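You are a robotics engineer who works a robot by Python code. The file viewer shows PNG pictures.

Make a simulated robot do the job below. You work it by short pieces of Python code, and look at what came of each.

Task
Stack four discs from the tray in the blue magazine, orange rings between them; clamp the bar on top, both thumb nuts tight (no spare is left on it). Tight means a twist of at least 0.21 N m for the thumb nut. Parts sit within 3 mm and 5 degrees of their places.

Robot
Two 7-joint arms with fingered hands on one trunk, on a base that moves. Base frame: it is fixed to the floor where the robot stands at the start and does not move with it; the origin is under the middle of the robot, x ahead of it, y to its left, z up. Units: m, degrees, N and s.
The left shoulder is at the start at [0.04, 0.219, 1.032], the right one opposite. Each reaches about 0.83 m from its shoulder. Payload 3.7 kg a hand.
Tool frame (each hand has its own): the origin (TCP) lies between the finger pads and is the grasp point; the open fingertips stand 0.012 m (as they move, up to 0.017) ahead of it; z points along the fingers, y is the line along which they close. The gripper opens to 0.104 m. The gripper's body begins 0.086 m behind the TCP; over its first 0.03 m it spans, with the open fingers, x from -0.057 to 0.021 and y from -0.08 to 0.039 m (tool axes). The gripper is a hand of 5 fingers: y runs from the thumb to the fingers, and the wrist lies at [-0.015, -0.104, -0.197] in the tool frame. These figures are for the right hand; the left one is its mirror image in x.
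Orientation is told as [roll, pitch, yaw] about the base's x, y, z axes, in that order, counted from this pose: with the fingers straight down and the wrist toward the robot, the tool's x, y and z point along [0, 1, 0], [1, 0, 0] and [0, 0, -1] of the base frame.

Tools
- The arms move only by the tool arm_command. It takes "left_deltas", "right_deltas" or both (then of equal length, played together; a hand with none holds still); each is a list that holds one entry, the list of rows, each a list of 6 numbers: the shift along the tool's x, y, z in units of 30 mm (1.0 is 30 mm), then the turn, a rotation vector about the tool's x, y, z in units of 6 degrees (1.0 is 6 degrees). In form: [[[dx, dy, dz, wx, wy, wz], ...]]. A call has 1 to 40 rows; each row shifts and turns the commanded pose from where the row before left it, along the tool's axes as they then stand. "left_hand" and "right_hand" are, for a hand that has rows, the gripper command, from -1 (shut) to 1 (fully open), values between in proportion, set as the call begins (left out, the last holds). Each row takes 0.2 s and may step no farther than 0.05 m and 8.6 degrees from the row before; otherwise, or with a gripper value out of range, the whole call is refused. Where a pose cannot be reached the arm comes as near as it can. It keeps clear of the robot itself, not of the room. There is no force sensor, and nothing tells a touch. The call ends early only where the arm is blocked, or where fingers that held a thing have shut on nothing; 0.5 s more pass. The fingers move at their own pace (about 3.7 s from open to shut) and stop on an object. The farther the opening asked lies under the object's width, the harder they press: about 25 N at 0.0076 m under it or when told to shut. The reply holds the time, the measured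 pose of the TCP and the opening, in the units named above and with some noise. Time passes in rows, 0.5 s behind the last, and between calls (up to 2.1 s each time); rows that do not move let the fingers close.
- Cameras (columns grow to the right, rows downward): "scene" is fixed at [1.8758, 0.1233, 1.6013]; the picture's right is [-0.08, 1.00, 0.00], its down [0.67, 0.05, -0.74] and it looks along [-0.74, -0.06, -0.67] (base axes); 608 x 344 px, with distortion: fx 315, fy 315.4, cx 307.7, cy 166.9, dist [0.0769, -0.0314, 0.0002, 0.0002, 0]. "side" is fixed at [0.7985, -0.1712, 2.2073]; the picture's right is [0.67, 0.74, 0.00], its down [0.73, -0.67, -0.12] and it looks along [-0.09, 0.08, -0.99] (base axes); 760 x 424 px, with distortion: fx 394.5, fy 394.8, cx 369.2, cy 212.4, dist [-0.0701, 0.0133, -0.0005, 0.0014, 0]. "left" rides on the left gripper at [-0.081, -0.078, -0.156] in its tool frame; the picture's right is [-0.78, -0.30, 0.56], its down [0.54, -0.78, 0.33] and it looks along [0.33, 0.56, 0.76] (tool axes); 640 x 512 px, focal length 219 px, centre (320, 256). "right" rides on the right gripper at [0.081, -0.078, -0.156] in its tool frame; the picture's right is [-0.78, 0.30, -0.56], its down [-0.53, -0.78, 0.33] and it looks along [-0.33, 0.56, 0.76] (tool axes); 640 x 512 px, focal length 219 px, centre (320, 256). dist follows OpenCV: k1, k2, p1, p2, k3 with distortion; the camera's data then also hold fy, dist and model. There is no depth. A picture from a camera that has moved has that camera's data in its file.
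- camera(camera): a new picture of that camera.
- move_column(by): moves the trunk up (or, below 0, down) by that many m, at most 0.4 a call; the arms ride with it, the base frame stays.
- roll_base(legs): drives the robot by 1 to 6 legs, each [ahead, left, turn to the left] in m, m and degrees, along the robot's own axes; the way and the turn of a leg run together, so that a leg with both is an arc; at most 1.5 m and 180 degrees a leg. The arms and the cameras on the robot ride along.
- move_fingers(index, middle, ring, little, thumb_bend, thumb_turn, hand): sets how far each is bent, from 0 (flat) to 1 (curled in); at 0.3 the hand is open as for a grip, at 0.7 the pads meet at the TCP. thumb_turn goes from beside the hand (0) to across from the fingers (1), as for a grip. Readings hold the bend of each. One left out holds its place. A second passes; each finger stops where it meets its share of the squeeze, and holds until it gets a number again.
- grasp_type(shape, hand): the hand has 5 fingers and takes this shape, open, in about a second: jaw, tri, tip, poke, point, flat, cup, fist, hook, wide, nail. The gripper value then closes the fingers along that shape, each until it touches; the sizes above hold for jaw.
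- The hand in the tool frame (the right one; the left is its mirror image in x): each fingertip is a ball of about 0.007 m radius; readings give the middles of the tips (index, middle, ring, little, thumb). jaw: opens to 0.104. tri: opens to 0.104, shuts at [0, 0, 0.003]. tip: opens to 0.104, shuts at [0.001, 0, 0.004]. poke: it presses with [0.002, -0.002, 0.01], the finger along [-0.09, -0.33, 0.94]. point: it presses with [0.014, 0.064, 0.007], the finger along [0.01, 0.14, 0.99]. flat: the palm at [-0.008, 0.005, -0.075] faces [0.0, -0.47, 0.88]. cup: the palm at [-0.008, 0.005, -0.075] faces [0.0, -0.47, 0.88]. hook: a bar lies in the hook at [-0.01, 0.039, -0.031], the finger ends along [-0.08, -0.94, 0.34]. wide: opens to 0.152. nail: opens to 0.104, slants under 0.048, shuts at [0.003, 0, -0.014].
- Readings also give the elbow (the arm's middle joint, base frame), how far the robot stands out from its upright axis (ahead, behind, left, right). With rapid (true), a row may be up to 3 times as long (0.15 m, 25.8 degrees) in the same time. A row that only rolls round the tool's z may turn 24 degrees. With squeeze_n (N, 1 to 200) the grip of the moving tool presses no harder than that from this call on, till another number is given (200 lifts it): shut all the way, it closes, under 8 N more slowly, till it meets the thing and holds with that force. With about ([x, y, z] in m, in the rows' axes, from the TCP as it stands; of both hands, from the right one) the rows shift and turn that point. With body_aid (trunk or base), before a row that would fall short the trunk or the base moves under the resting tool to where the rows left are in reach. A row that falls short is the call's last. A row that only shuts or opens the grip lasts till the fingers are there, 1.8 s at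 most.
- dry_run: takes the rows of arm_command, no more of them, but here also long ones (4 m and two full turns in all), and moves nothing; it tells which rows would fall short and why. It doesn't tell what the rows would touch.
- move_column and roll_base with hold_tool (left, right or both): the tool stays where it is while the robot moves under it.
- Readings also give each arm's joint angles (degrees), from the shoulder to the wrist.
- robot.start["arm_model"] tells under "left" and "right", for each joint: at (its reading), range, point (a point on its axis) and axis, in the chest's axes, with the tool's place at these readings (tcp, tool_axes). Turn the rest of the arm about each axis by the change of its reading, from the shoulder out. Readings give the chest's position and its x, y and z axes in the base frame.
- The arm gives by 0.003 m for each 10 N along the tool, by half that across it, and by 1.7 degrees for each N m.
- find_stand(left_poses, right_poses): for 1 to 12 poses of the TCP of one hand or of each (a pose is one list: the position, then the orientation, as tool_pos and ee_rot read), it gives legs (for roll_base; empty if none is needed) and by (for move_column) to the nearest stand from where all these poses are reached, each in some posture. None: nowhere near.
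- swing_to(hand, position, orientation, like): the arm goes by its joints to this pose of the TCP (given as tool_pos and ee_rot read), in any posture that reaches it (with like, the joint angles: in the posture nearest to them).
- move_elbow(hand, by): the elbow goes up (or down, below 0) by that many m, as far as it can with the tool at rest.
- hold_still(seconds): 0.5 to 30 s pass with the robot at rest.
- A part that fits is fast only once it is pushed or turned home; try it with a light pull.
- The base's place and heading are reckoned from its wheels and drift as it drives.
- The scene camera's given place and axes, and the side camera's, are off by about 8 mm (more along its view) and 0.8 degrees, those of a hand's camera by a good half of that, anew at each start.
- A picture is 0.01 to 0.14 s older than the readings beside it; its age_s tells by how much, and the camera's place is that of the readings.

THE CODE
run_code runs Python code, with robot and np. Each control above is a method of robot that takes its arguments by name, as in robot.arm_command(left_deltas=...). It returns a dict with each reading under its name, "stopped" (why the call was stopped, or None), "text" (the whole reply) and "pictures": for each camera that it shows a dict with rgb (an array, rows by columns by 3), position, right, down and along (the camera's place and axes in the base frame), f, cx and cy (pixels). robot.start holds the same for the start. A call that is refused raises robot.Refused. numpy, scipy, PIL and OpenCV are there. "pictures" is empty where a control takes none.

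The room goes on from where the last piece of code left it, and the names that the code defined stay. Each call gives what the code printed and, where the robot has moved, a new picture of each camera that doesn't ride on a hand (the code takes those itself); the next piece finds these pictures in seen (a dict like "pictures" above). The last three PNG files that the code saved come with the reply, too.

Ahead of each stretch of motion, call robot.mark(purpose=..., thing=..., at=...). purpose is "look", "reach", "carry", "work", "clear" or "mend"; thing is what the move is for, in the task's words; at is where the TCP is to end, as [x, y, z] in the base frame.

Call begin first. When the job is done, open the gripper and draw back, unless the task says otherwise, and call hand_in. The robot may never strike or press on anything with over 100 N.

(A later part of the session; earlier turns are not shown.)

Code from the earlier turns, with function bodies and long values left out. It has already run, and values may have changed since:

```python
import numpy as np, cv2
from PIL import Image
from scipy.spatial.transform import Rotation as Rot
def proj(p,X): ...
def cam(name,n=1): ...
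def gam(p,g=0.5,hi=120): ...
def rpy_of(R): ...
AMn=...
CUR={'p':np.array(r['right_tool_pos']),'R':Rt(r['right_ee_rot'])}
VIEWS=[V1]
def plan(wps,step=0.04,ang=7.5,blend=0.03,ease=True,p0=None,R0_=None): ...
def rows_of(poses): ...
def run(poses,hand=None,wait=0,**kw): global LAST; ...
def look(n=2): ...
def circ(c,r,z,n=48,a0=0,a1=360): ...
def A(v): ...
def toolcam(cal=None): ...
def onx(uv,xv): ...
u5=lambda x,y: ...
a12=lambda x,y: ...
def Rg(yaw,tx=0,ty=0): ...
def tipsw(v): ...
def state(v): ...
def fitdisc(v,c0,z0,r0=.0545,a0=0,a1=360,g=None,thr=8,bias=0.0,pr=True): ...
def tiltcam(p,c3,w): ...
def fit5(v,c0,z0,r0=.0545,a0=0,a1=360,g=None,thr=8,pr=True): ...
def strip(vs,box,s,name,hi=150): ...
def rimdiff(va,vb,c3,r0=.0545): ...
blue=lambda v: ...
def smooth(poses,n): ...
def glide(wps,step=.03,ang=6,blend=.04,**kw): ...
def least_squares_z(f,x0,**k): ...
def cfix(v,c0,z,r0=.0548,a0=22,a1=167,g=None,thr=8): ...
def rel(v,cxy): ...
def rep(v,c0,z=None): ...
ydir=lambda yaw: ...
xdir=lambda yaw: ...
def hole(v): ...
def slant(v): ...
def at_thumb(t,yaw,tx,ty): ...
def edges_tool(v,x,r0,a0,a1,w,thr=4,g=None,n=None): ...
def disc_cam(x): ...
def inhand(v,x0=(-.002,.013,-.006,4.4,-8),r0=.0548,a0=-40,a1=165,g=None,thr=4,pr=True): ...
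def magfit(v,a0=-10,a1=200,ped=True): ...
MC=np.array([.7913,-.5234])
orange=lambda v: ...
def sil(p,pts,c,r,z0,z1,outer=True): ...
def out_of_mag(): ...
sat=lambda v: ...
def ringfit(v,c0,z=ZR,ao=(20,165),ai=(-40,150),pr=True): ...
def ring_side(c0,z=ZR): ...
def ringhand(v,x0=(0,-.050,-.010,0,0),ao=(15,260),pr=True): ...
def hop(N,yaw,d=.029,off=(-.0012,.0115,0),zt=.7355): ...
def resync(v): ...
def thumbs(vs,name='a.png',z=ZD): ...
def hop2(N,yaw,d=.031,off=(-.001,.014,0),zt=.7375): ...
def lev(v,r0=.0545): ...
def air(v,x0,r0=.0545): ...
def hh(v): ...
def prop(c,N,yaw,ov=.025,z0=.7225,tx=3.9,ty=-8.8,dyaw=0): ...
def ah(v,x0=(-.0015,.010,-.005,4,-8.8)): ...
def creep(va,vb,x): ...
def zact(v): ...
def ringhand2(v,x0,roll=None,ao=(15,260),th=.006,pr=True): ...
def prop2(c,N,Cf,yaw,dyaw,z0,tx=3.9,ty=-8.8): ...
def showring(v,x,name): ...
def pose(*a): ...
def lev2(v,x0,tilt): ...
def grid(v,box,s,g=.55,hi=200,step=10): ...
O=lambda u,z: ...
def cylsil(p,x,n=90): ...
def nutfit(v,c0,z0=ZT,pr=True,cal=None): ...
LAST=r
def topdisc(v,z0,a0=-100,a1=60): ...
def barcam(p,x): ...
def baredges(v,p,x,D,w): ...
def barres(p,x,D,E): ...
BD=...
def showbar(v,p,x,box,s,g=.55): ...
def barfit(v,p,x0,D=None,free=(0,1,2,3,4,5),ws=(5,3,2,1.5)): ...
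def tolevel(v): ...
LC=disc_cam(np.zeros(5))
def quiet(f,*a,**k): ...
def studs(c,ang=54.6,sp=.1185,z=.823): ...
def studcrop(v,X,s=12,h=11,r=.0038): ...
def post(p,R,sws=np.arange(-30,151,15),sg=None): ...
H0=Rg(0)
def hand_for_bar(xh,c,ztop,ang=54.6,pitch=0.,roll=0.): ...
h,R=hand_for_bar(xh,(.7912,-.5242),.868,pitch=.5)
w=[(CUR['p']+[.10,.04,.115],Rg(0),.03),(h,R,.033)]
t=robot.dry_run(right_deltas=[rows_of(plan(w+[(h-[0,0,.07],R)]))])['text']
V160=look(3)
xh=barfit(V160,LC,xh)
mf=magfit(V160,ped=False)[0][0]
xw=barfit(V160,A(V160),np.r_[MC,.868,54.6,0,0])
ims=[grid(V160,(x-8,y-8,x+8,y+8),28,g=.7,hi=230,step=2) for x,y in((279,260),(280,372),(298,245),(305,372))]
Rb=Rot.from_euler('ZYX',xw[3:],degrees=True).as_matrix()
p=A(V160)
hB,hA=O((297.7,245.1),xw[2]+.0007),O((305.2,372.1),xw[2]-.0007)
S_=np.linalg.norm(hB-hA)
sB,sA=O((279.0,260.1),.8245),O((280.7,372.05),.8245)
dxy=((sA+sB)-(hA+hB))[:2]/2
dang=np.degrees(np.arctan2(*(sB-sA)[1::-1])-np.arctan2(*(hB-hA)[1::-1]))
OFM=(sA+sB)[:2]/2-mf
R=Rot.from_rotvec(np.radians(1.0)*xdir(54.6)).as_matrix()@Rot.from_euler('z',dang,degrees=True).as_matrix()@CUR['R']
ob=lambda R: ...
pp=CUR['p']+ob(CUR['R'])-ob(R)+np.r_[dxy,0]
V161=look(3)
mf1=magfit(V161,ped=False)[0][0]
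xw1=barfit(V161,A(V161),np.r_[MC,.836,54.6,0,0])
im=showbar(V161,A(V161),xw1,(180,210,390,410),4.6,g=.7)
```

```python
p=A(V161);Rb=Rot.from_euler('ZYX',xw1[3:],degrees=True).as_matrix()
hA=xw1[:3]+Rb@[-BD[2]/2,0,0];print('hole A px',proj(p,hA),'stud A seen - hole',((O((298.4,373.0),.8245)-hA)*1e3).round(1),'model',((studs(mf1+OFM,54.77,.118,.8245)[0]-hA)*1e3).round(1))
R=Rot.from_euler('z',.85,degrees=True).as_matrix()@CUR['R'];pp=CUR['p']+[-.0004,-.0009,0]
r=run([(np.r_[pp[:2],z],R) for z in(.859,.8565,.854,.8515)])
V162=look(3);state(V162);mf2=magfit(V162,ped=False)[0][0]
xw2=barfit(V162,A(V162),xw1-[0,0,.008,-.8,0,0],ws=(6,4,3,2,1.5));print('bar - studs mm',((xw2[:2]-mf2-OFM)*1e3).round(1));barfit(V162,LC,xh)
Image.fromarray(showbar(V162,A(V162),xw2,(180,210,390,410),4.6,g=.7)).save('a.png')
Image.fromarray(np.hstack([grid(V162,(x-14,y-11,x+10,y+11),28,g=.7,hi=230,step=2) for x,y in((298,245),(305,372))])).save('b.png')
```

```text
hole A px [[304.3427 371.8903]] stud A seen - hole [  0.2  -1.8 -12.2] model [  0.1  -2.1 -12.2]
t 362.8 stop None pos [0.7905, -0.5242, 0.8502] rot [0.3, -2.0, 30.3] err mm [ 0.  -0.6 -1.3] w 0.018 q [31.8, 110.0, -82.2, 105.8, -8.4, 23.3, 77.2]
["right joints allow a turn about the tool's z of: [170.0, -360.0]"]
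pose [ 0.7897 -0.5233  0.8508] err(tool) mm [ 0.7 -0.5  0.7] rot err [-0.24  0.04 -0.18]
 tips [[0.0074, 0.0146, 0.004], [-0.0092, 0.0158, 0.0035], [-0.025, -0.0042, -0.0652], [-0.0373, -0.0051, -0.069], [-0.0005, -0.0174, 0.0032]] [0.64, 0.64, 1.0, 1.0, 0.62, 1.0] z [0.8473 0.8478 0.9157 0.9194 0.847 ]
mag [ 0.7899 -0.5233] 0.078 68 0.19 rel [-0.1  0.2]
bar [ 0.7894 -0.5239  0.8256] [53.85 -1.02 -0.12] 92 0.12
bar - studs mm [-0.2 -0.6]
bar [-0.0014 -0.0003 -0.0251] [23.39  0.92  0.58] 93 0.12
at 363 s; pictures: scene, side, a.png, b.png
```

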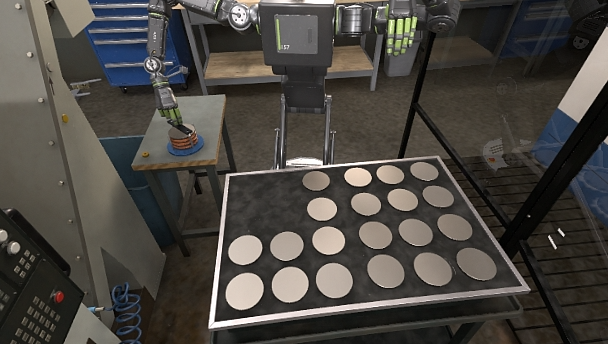

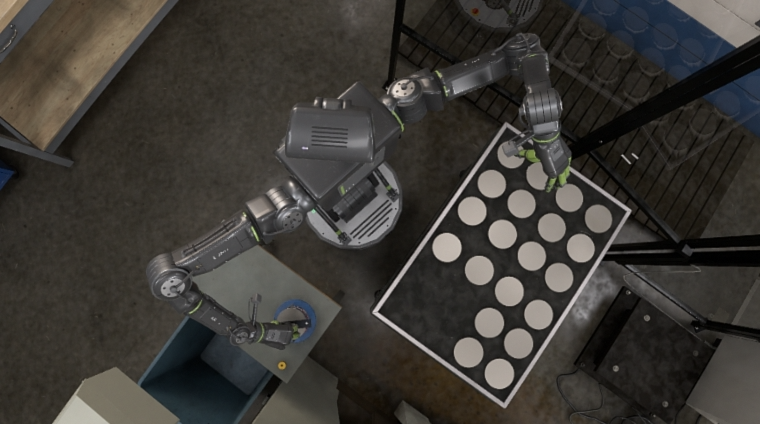

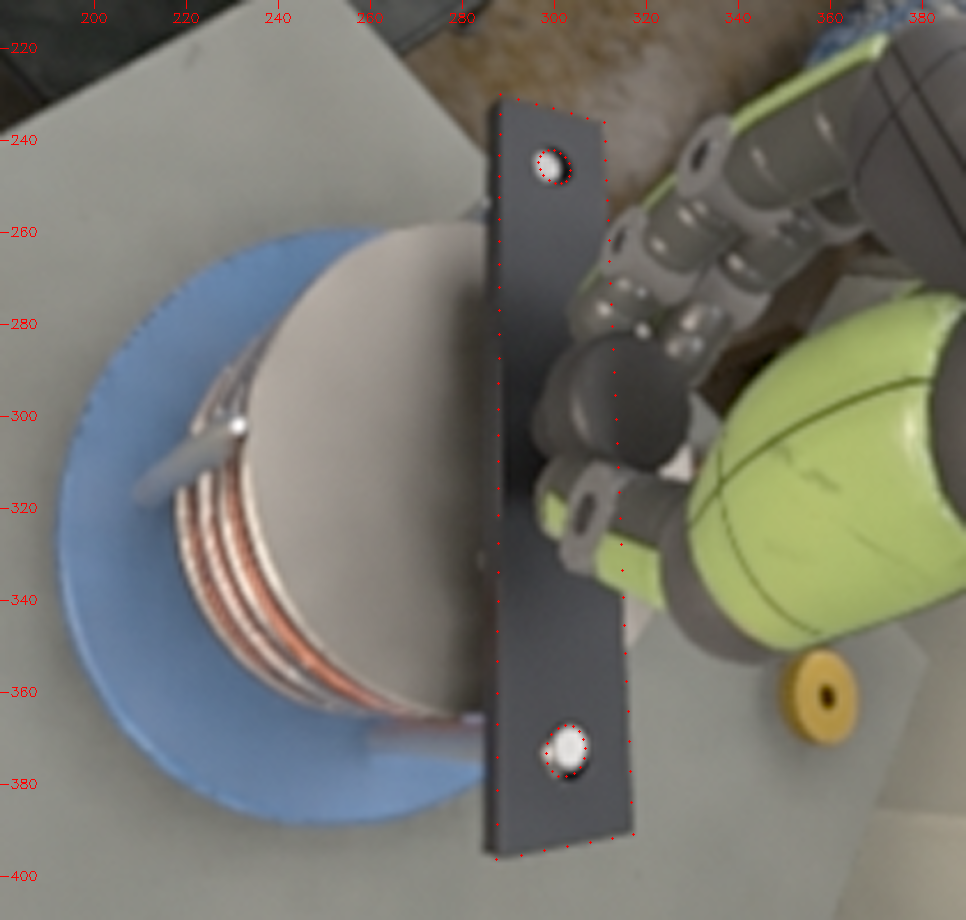

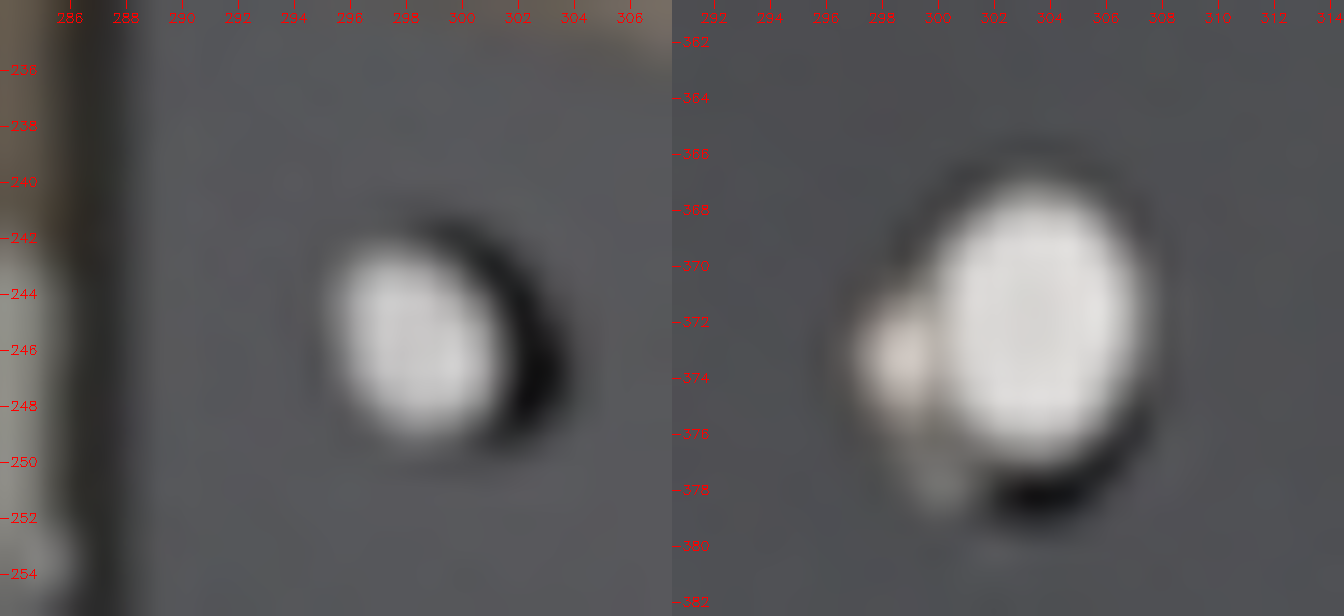

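```python
R=Rot.from_rotvec(np.radians(.8)*xdir(54.6)).as_matrix()@CUR['R']
r=glide([(np.r_[CUR['p'][:2]+[.0002,.0003],.8292],R,.008)])
V163=look(3);state(V163);mf3=magfit(V163,ped=False)[0][0]
xl=barfit(V163,LC,[-.0014,-.0003,-.0251,23.4,.5,.6]);xw3=barfit(V163,A(V163),np.r_[xw2[:2],zact(V163)+xl[2],53.9,0,0])
Image.fromarray(showbar(V163,A(V163),xw3,(180,210,390,410),4.6,g=.7)).save('a.png')
```

```text
t 364.4 stop None pos [0.7915, -0.5236, 0.8328] rot [-0.4, -1.2, 30.4] err mm [ 0.8 -0.3  3.6] w 0.0174 q [31.8, 107.6, -83.5, 104.5, -8.1, 21.3, 75.5]
["right joints allow a turn about the tool's z of: [170.0, -280.0]"]
pose [ 0.7905 -0.5244  0.8335] err(tool) mm [-0.9 -0.5 -4.3] rot err [-0.29 -0.14 -0.14]
 tips [[0.0074, 0.0146, 0.004], [-0.0092, 0.0158, 0.0035], [-0.025, -0.0042, -0.0652], [-0.0373, -0.0051, -0.069], [-0.0005, -0.0174, 0.0032]] [0.63, 0.64, 1.0, 1.0, 0.62, 1.0] z [0.8298 0.8304 0.8987 0.9026 0.8299]
mag [ 0.7907 -0.5243] 0.0781 68 0.24 rel [-0.   0.2]
bar [-0.0025 -0.0029 -0.0271] [26.   -3.89 -5.91] 78 0.09
bar [ 0.7904 -0.5282  0.8064] [56.68 -5.3  -7.41] 82 0.11
at 364 s; pictures: scene, side, a.png
```

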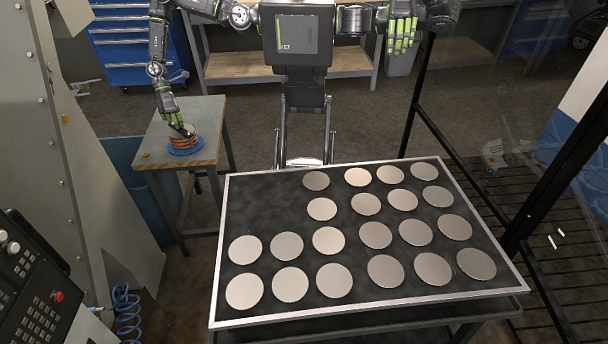

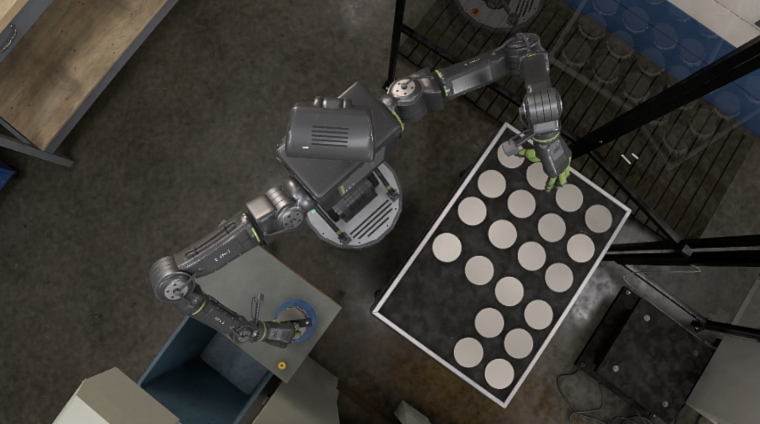

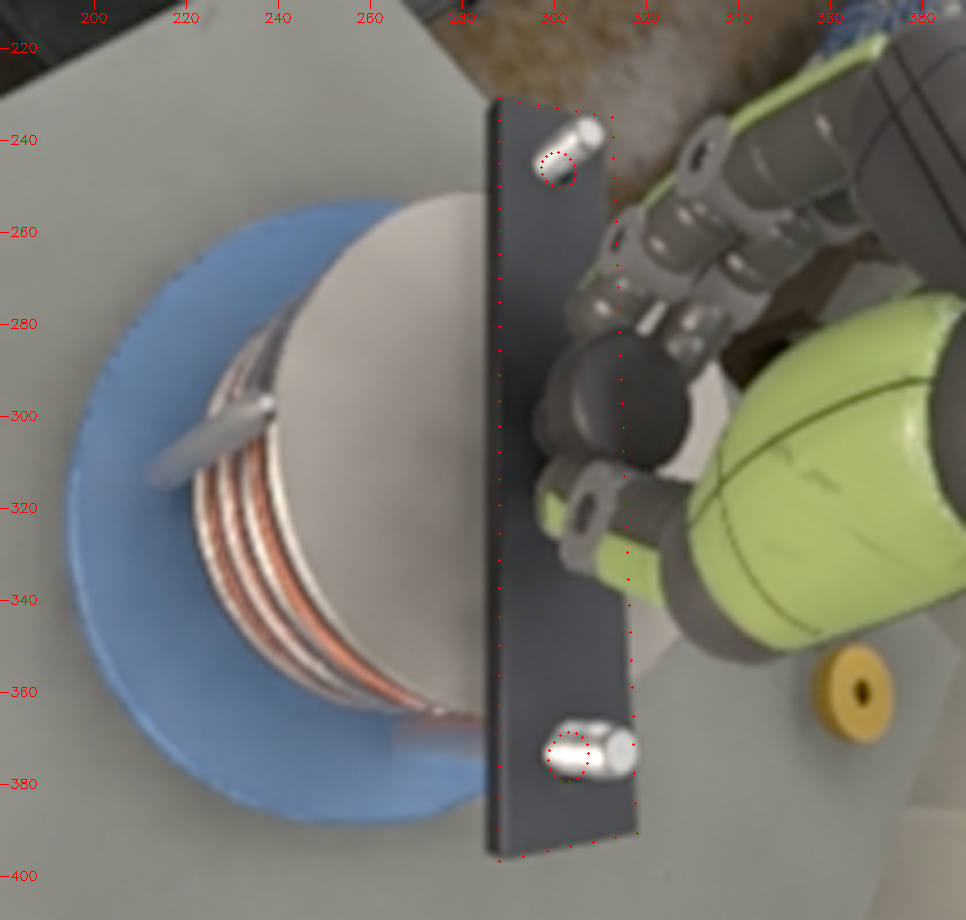

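```python
print(LAST['text'])
vs_=cam('scene',2);vd_=cam('side',2);vr_=look(2)
Image.fromarray(cv2.resize(gam(vs_,.7,230).astype(np.uint8),None,fx=2,fy=2,interpolation=cv2.INTER_CUBIC)).save('a.png')
Image.fromarray(cv2.resize(gam(vd_,.7,230).astype(np.uint8),None,fx=2,fy=2,interpolation=cv2.INTER_CUBIC)).save('b.png')
Image.fromarray(cv2.resize(gam(vr_,.6,200).astype(np.uint8),None,fx=2,fy=2,interpolation=cv2.INTER_CUBIC)).save('c.png')
```

```text
time: 364.4
left_tool_pos: [0.9216, 0.2814, 1.2441]
left_ee_rot: [0.0, 0.0, 0.0]
left_gripper_width: 0.1033
left_shape: jaw
left_bend: [0.3, 0.3, 0.3, 0.3, 0.3, 0.97]
left_fingertips: [[-0.0058, 0.0574, 0.0036], [0.011, 0.059, 0.0039], [0.0278, 0.0602, 0.0], [0.0431, 0.0566, -0.0188], [0.0004, -0.0595, 0.0018]]
left_joint angles: [112.8, 68.0, -63.3, 112.7, -89.7, 104.4, -136.4]
left_elbow: [0.6874, 0.4777, 1.253]
right_tool_pos: [0.7915, -0.5236, 0.8328]
right_ee_rot: [-0.4, -1.2, 30.4]
right_gripper_width: 0.0174
right_shape: tri
right_bend: [0.63, 0.64, 1.0, 1.0, 0.62, 1.0]
right_fingertips: [[0.0074, 0.0146, 0.004], [-0.0092, 0.0158, 0.0035], [-0.025, -0.0042, -0.0652], [-0.0373, -0.0051, -0.069], [-0.0005, -0.0174, 0.0032]]
right_joint angles: [31.8, 107.6, -83.5, 104.5, -8.1, 21.3, 75.5]
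right_elbow: [0.5242, -0.5569, 1.2583]
right joints allow a turn about the tool's z of: [170.0, -280.0]
trunk travel left (down, up): [-0.428, 0.043]
robot x, y, heading: [0.5224, -0.0284, -0.2]
stands out: [0.473, 0.325, 0.579, 0.614]
chest position: [0.5238, -0.0279, 1.1905]
chest axes: [[1.0, -0.0031, 0.0], [0.0031, 1.0, 0.0], [0.0, 0.0, 1.0]]
at 364 s; pictures: a.png, b.png, c.png
```

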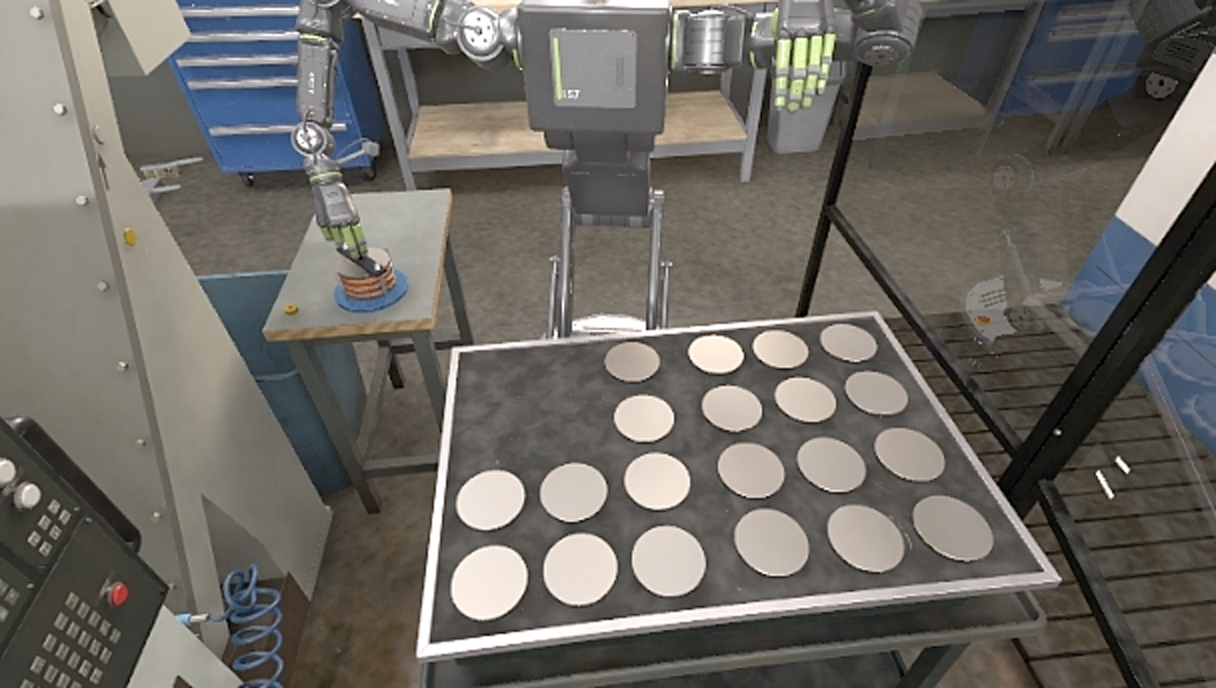

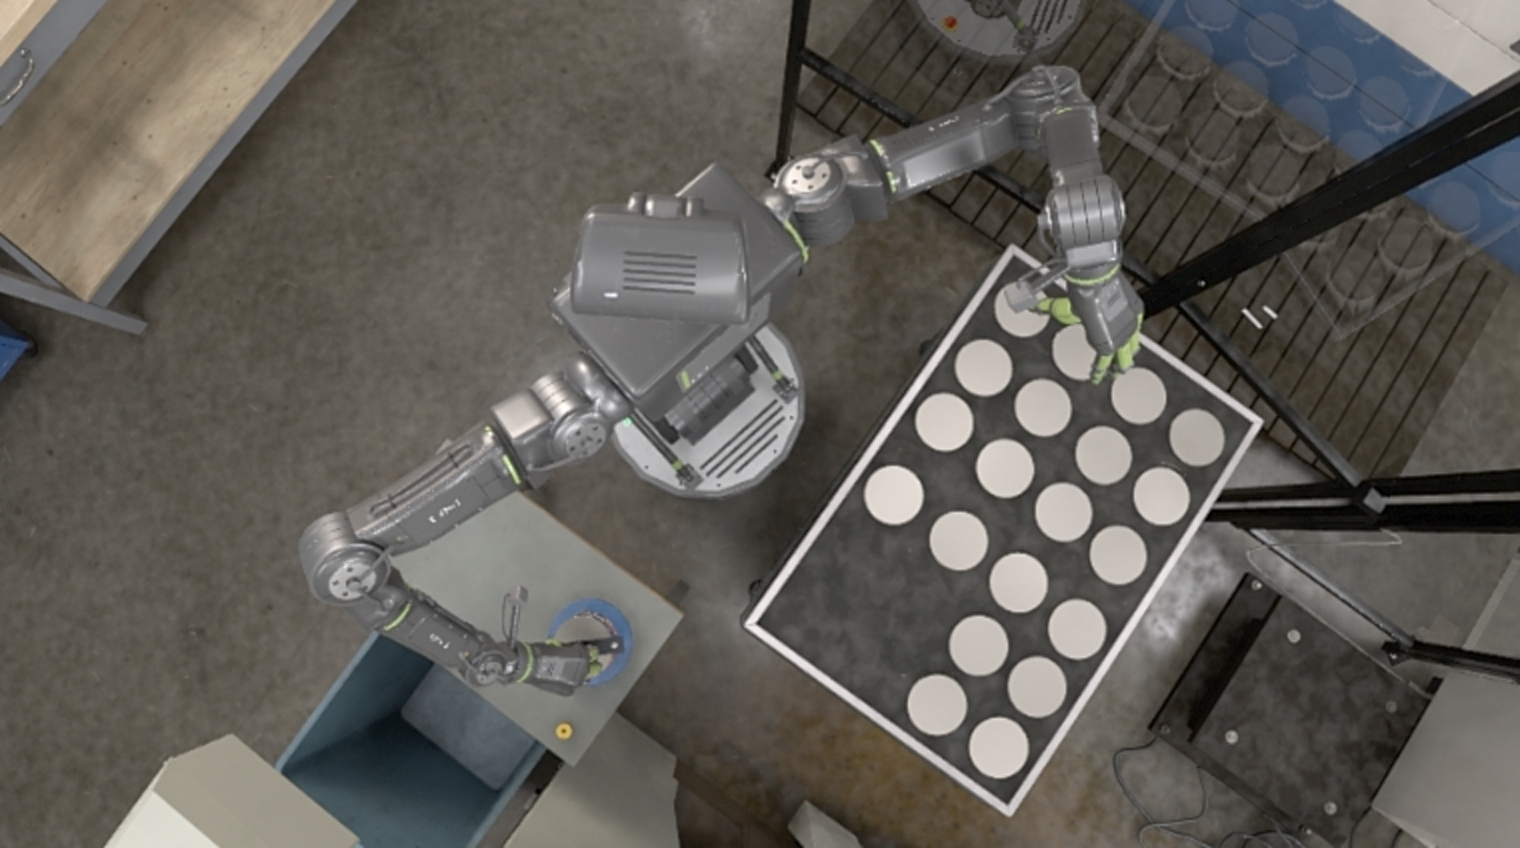

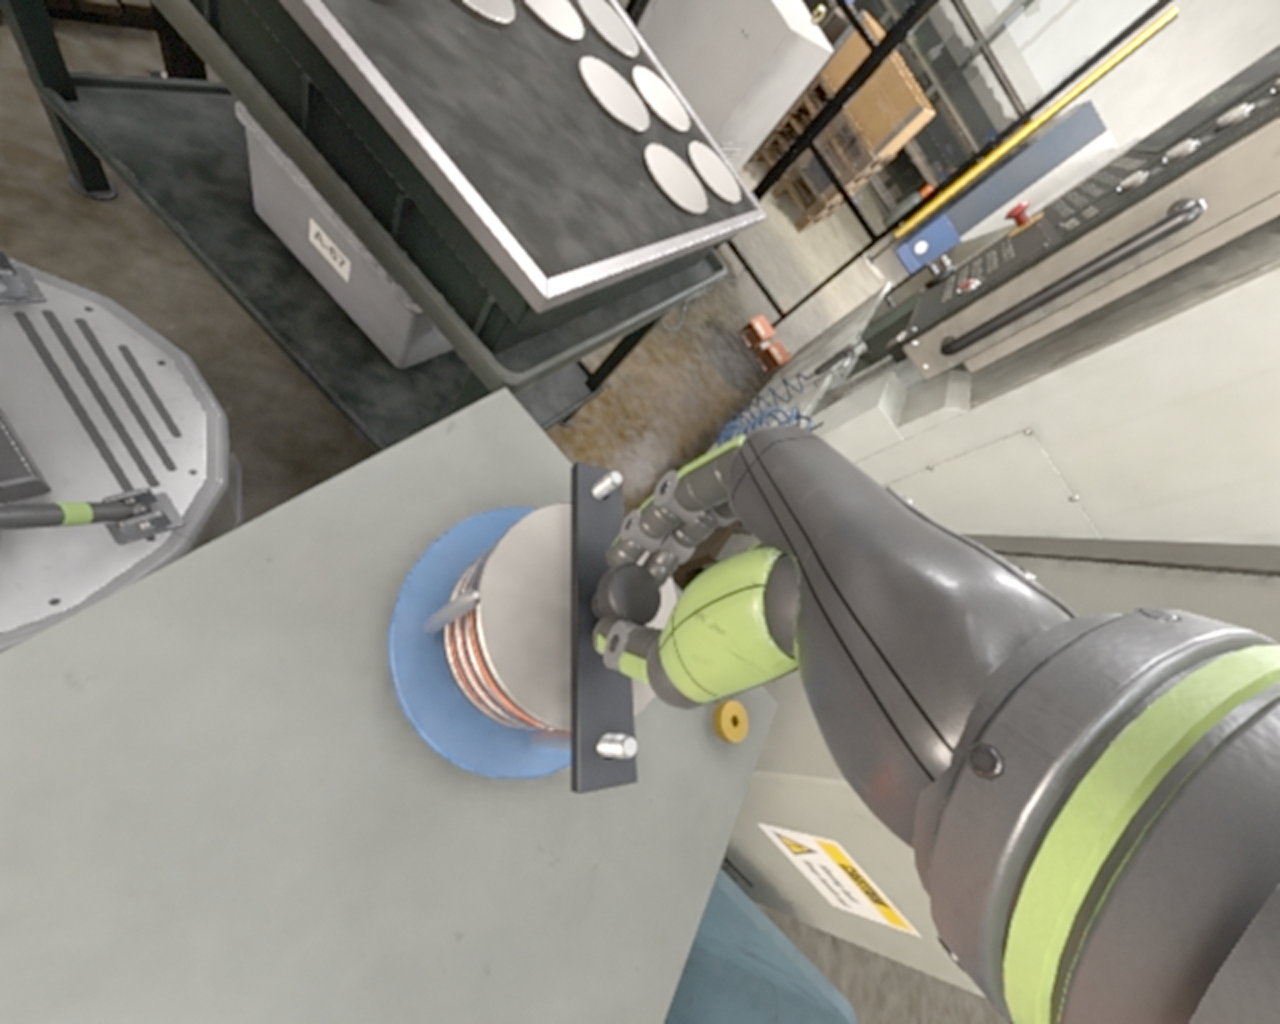

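```python
np.set_printoptions(precision=4,suppress=True,linewidth=200)
print(AMn['right']['rg'])
SA,SB=np.array([.7565,-.572]),np.array([.825,-.476])
N1,N2=np.array([.450,-.734]),np.array([.880,-.666])
for nm,c,z in(('A',SA,.825),('B',SB,.825)):
    print(nm)
    for yaw in range(-120,361,30):
        o=post(np.r_[c,z],Rg(yaw),[60,90,120,140],1)
        print(yaw,' | '.join(f"sw{a[1]} m{a[0]:.0f} {a[3][4:].round().astype(int)}" for a in o))
for nm,c,z in(('N2',N2,.732),('N1',N1,.732)):
    print(nm)
    for yaw in range(-120,181,30):
        o=post(np.r_[c,z],Rg(yaw),[60,90,120,140],1)
        print(yaw,' | '.join(f"sw{a[1]} m{a[0]:.0f} {a[3][3:].round().astype(int)}" for a in o))
```

```text
[[ -66.  170.]
 [ -23.  147.]
 [-147.  147.]
 [   2.  144.]
 [-164.  164.]
 [-115.  115.]
 [-172.  172.]]
A
-120 sw90 m10 [-138  105  -41] | sw120 m30 [-122   85  -25] | sw140 m28 [-114   70  -16]
-90 sw90 m11 [-153   90  -69] | sw120 m21 [-143   76  -46] | sw140 m5 [-140   64  -30] | sw140 m22 [-140   64  -30]
-60 sw60 m4 [-160   77 -128] | sw90 m3 [-157   67 -101] | sw90 m7 [-157   67 -101] | sw120 m6 [-158   56  -72] | sw140 m1 [-163   50  -50]
-30 sw60 m3 [-137   63 -169] | sw90 m14 [-137   45 -145] | sw120 m10 [-154   29 -108]
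0 sw60 m23 [-110   66  149] | sw60 m1 [-110   66  149] | sw90 m15 [-98  41 157] | sw120 m15 [-81  16 157] | sw140 m34 [21  4 65]
30 sw60 m29 [-94  79 117] | sw60 m8 [-94  79 117] | sw90 m4 [-73  56 114] | sw90 m17 [-73  56 114] | sw120 m29 [-42  36  97] | sw140 m39 [-7 30 71]
60 sw60 m20 [-88  95  90] | sw60 m12 [-88  95  90] | sw90 m13 [-66  75  86] | sw90 m10 [-66  75  86] | sw120 m29 [-39  58  72] | sw140 m45 [-16  52  57]
90 sw60 m5 [-92 110  66] | sw60 m1 [-92 110  66] | sw90 m24 [-69  91  63] | sw120 m29 [-44  75  53] | sw140 m46 [-25  68  42]
120 sw90 m12 [-78 103  42] | sw120 m15 [-54  86  35] | sw140 m16 [-37  77  26]
150 sw90 m5 [-90 110  23] | sw120 m12 [-68  90  19] | sw140 m10 [-52  79  12]
180 sw90 m2 [-104  113    3] | sw120 m2 [-83  91   4] | sw140 m12 [-69  77   1]
210 sw90 m3 [-121  112  -18] | sw120 m9 [-101   89   -9] | sw140 m18 [-89  73  -8]
240 sw90 m10 [-138  105  -41] | sw120 m30 [-122   85  -25] | sw140 m28 [-114   70  -16]
270 sw90 m11 [-153   90  -69] | sw120 m21 [-143   76  -46] | sw140 m5 [-140   64  -30] | sw140 m22 [-140   64  -30]
300 sw60 m4 [-160   77 -128] | sw90 m3 [-157   67 -101] | sw90 m7 [-157   67 -101] | sw120 m6 [-158   56  -72] | sw140 m1 [-163   50  -50]
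330 sw60 m3 [-137   63 -169] | sw90 m14 [-137   45 -145] | sw120 m10 [-154   29 -108]
360 sw60 m23 [-110   66  149] | sw60 m1 [-110   66  149] | sw90 m15 [-98  41 157] | sw120 m15 [-81  16 157] | sw140 m34 [21  4 65]
B
-120 sw90 m4 [-127  111  -22] | sw120 m6 [-110   89   -9] | sw140 m3 [-100   72   -5]
-90 sw90 m12 [-146  103  -48] | sw140 m7 [-126   71  -15]
-60 sw90 m4 [-160   84  -78] | sw120 m10 [-154   73  -52] | sw140 m11 [-153   65  -34]
-30 sw60 m9 [-155   70 -142] | sw90 m8 [-156   59 -114]
0 sw90 m7 [-127   41 -165] | sw90 m3 [-127   41 -165] | sw120 m17 [-147   22 -127]
30 sw60 m34 [-104   70  137] | sw60 m4 [-104   70  137] | sw90 m11 [-89  45 140] | sw90 m4 [-89  45 140] | sw120 m34 [-64  21 129] | sw140 m34 [ 1 11 73]
60 sw60 m30 [-91  85 108] | sw90 m24 [-72  62 104] | sw120 m46 [-43  42  88] | sw140 m42 [-12  35  66]
90 sw60 m14 [-89 101  84] | sw90 m35 [-68  80  80] | sw120 m8 [-43  62  67] | sw140 m19 [-21  54  52]
120 sw60 m0 [-94 115  62] | sw90 m21 [-72  94  59] | sw120 m13 [-49  76  49] | sw140 m4 [-31  67  38]
150 sw90 m11 [-81 104  39] | sw120 m16 [-60  85  33]
180 sw90 m4 [-94 111  20] | sw120 m14 [-74  89  18]
210 sw90 m2 [-109  113    1] | sw120 m11 [-90  89   5] | sw140 m0 [-78  73   3]
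240 sw90 m4 [-127  111  -22] | sw120 m6 [-110   89   -9] | sw140 m3 [-100   72   -5]
270 sw90 m12 [-146  103  -48] | sw140 m7 [-126   71  -15]
300 sw90 m4 [-160   84  -78] | sw120 m10 [-154   73  -52] | sw140 m11 [-153   65  -34]
330 sw60 m9 [-155   70 -142] | sw90 m8 [-156   59 -114]
360 sw90 m7 [-127   41 -165] | sw90 m3 [-127   41 -165] | sw120 m17 [-147   22 -127]
N2
-120 sw90 m24 [  61 -140   84  -58] | sw120 m44 [  61 -116   71  -48] | sw140 m10 [  61 -101   61  -44]
-90 sw90 m13 [  75 -151   70  -77] | sw120 m30 [  75 -134   58  -61] | sw140 m5 [  75 -125   49  -51]
-60 sw60 m3 [  80 -161   58 -128] | sw90 m12 [  80 -152   50 -105] | sw120 m17 [  80 -147   39  -81] | sw140 m4 [  80 -147   32  -62]
-30 sw90 m16 [  75 -126   31 -156] | sw120 m35 [  75 -129   16 -127]
0 sw60 m40 [  60 -102   52  132] | sw90 m41 [ 60 -76  36 131] | sw120 m58 [ 60 -35  24 114] | sw140 m35 [60  7 21 87]
30 sw60 m30 [ 32 -87  70  88] | sw90 m30 [ 32 -57  62  85] | sw120 m30 [ 32 -24  56  78] | sw140 m30 [32 -1 55 71]
60 
90 
120 
150 
180 
N1
-120 sw90 m5 [  86 -156   60  -92] | sw120 m6 [  86 -148   49  -69]
-90 sw60 m16 [  84 -148   50 -155] | sw90 m3 [  84 -144   38 -130] | sw120 m4 [  84 -151   26  -97]
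-60 sw60 m20 [  74 -115   48  152] | sw90 m3 [ 74 -97  31 160] | sw120 m2 [ 74 -67  12 153]
-30 sw60 m20 [ 55 -93  63 108] | sw90 m5 [ 55 -65  49 104] | sw120 m7 [ 55 -28  39  90]
0 sw60 m21 [ 23 -88  82  69] | sw60 m12 [ 23 -88  82  69] | sw90 m15 [ 23 -58  76  67] | sw90 m14 [ 23 -58  76  67] | sw120 m9 [ 23 -27  72  62] | sw140 m6 [23 -6 71 58]
30 
60 
90 
120 
150 sw60 m12 [  40 -152  103  -43] | sw60 m12 [  40 -152  103  -43] | sw90 m20 [  40 -122   95  -35] | sw90 m3 [  40 -122   95  -35] | sw120 m17 [ 40 -94  85 -32] | sw140 m15 [ 40 -75  78 -32]
180 sw60 m2 [  64 -162   98  -62] | sw60 m2 [  64 -162   98  -62] | sw90 m15 [  64 -136   90  -48] | sw90 m10 [  64 -136   90  -48]
at 364 s; pictures: none, as the robot has not moved
```

```python
hv=lambda w:-1+2*w/.104
robot.mark(purpose="clear",thing="bar",at=[0.791,-0.5235,0.865])
p0=CUR['p'].copy();R_=CUR['R'].copy()
run([(p0+[0,0,.0012*k],R_) for k in(1,2,3)],hand=hv(.044),wait=1)
robot.mark(purpose="reach",thing="thumb nut",at=[0.880,-0.666,0.732])
glide([([.791,-.5235,.872],Rg(28),.02),([.868,-.645,.85],Rg(12)),([.880,-.666,.765],Rg(10))],step=.035,blend=.03)
v=look(3);state(v);print(len(VIEWS)-1)
x=nutfit(v,N2);print(rel(v,x[:2]))
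Image.fromarray(cv2.resize(gam(v,.6,200).astype(np.uint8),None,fx=2,fy=2,interpolation=cv2.INTER_CUBIC)).save('c.png')
Image.fromarray(grid(v,(260,230,360,340),9)).save('b.png')
```

```text
t 365.7 stop None pos [0.7899, -0.525, 0.832] rot [-0.3, -1.1, 30.4] err mm [-0.8 -1.7 -0.8] w 0.0446 q [31.6, 107.6, -83.4, 104.6, -8.2, 21.3, 75.6]
["right joints allow a turn about the tool's z of: [170.0, -280.0]"]
t 368.6 stop None pos [0.8794, -0.6661, 0.7639] rot [0.3, -0.1, 9.9] err mm [-0.6 -0.1 -1.1] w 0.0446 q [16.4, 82.1, -56.3, 58.8, -25.8, 32.7, 101.2]
["right joints allow a turn about the tool's z of: [20.0, -30.0]"]
pose [ 0.8797 -0.667   0.7648] err(tool) mm [-0.9 -0.5  0.2] rot err [0.11 0.3  0.18]
 tips [[0.0093, 0.0286, 0.0042], [-0.0082, 0.0288, 0.0037], [-0.0249, -0.0067, -0.0553], [-0.0369, -0.0081, -0.0605], [-0.0019, -0.03, 0.0031]] [0.53, 0.53, 0.95, 0.96, 0.53, 1.0] z [0.7606 0.761  0.82   0.8251 0.7618]
168
nut [ 0.8793 -0.6661  0.0135  0.7304] 80 0.1
[ 0.0009 -0.0003]
at 369 s; pictures: scene, side, c.png, b.png
```

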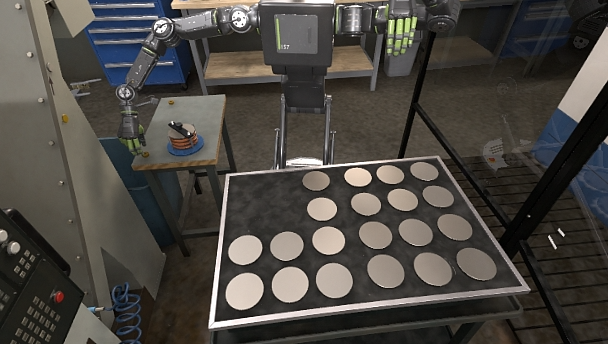

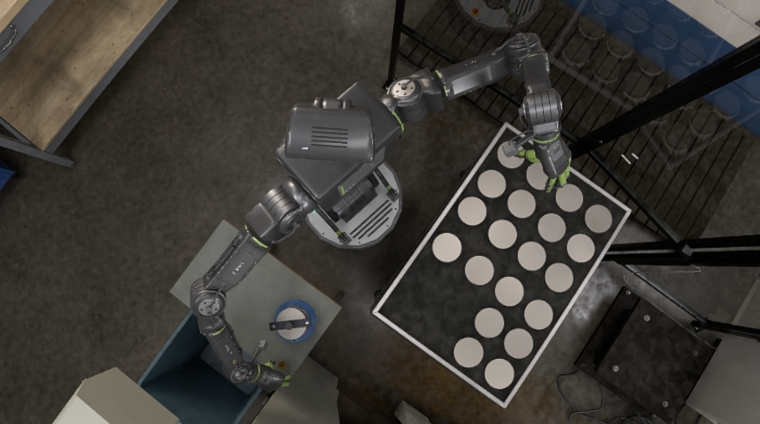

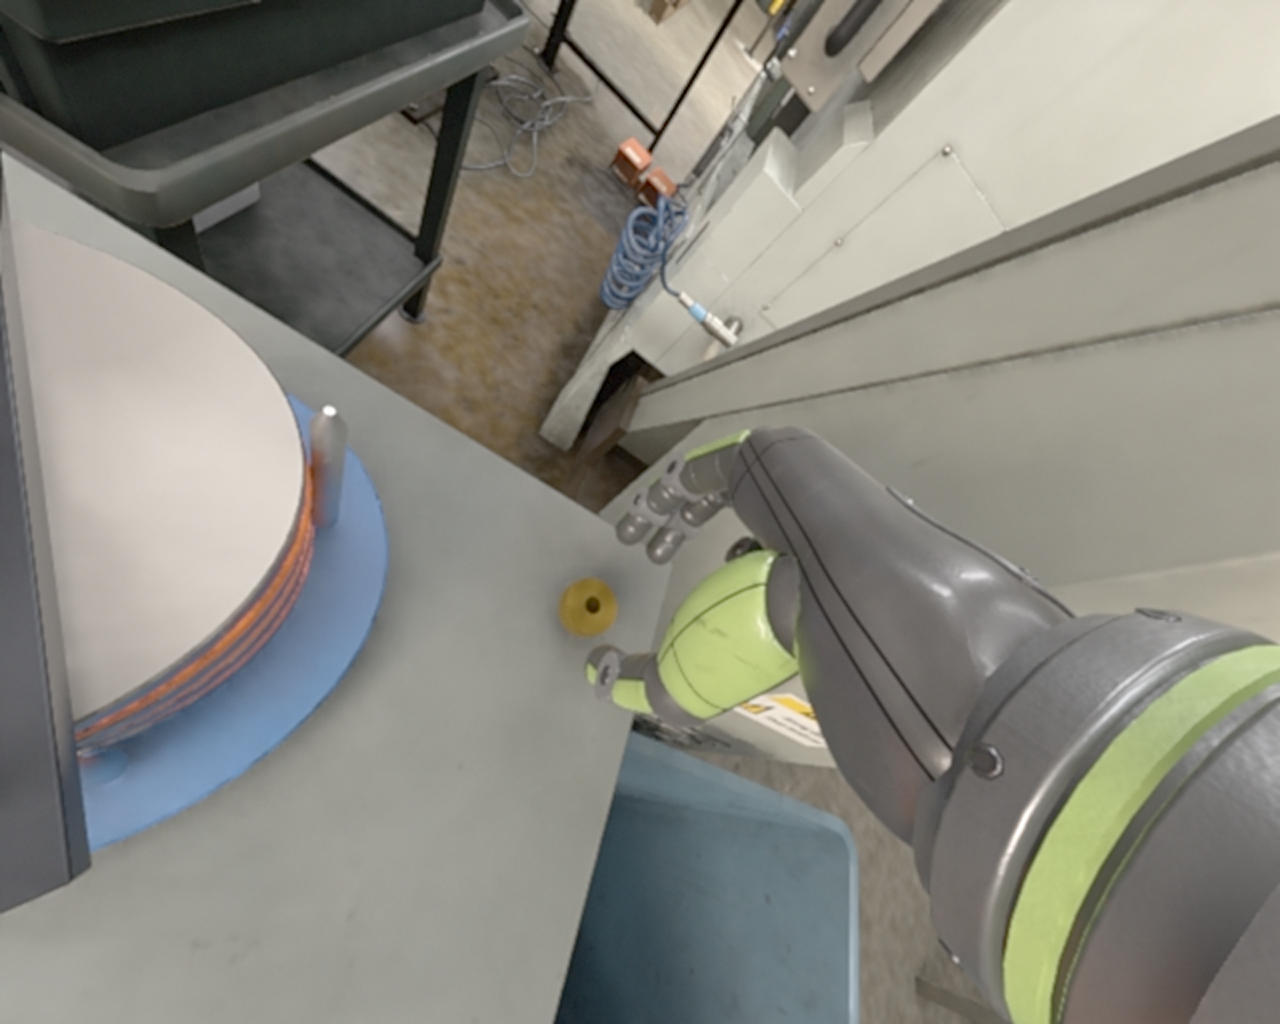

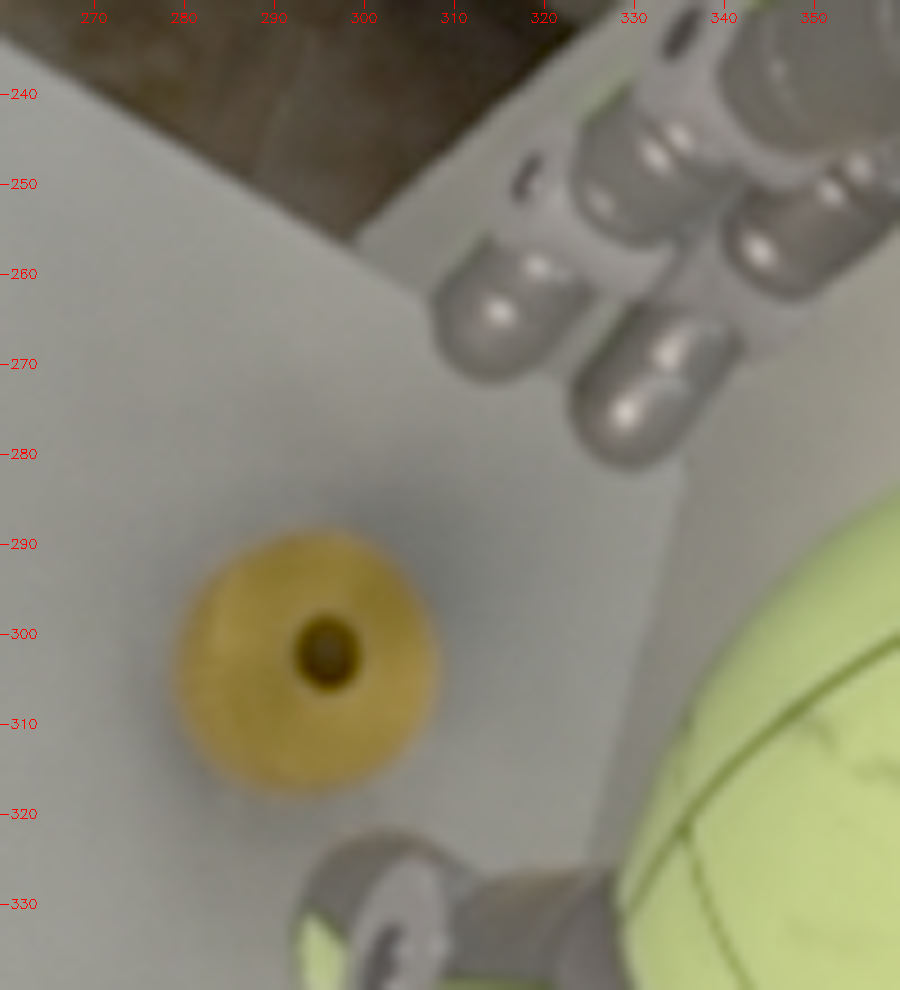

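```python
N2=x[:2].copy()
c=N2+0.001*ydir(10)[:2]+np.array([.0003,.0005])
glide([(np.r_[c,.7316],Rg(10,-.7))],step=.012,hand=hv(.036))
v=look(3);state(v);print(len(VIEWS)-1)
x=nutfit(v,N2);print(rel(v,x[:2]))
Image.fromarray(grid(v,(265,240,365,345),9)).save('b.png')
```

```text
t 370.3 stop None pos [0.8792, -0.667, 0.7326] rot [0.3, -0.7, 9.7] err mm [-1.4 -1.6  1. ] w 0.0353 q [15.7, 76.3, -55.1, 51.9, -24.3, 33.7, 96.1]
["right joints allow a turn about the tool's z of: [20.0, -20.0]"]
pose [ 0.8801 -0.6664  0.7327] err(tool) mm [-0.9 -0.6 -1.1] rot err [0.04 0.09 0.17]
 tips [[0.0092, 0.0247, 0.0035], [-0.0089, 0.0238, 0.0039], [-0.0249, -0.0067, -0.0553], [-0.0369, -0.0081, -0.0605], [-0.0008, -0.0269, 0.0032]] [0.56, 0.57, 0.95, 0.96, 0.56, 1.0] z [0.7295 0.729  0.7879 0.793  0.7292]
169
nut [ 0.88   -0.6654  0.0139  0.7304] 80 0.09
[0.001  0.0001]
at 370 s; pictures: scene, side, b.png
```

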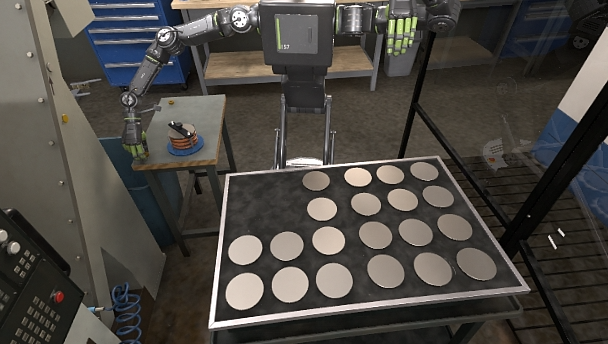

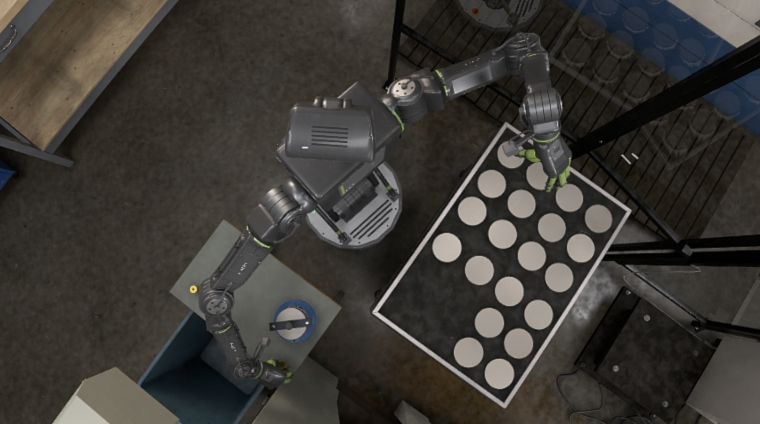

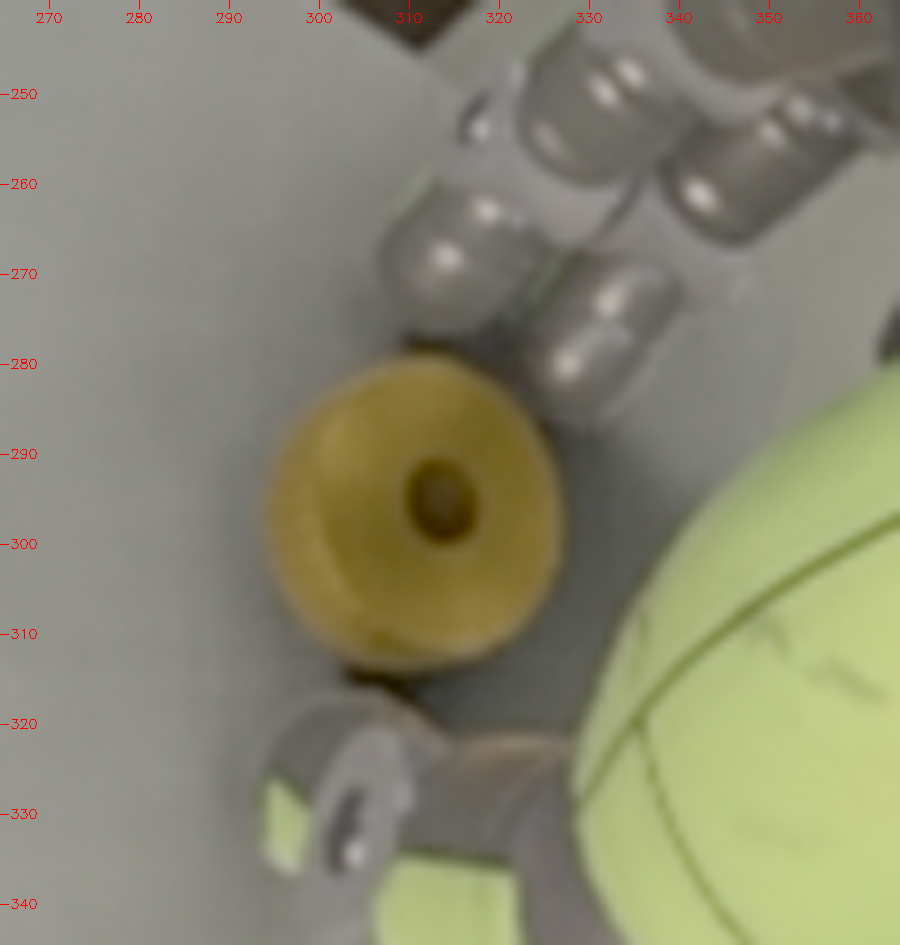

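```python
run([(CUR['p']+[0,0,-.0003],CUR['R'])],hand=-1,wait=4,squeeze_n=10)
v=look(3);state(v);print(len(VIEWS)-1)
x=nutfit(v,N2);print(rel(v,x[:2]))
Image.fromarray(grid(v,(265,240,365,345),9)).save('b.png')
```

```text
t 372.6 stop None pos [0.8787, -0.6674, 0.7329] rot [0.2, -0.6, 9.7] err mm [-1.9 -2.   1.6] w 0.0151 q [15.8, 76.3, -55.2, 51.9, -24.4, 33.8, 96.2]
["right joints allow a turn about the tool's z of: [20.0, -20.0]"]
pose [ 0.8794 -0.6667  0.7329] err(tool) mm [-1.  -1.3 -1.7] rot err [0.11 0.05 0.16]
 tips [[0.0089, 0.0152, 0.0058], [-0.0087, 0.0115, 0.0025], [-0.025, -0.0067, -0.0642], [-0.0364, -0.007, -0.0698], [-0.0005, -0.0213, 0.0027]] [0.63, 0.68, 1.0, 1.0, 0.61, 1.0] z [0.7273 0.7305 0.797  0.8026 0.73  ]
170
nut [ 0.8776 -0.6651  0.0136  0.7312] 69 0.11
[ 0.0019 -0.0016]
at 373 s; pictures: scene, side, b.png
```

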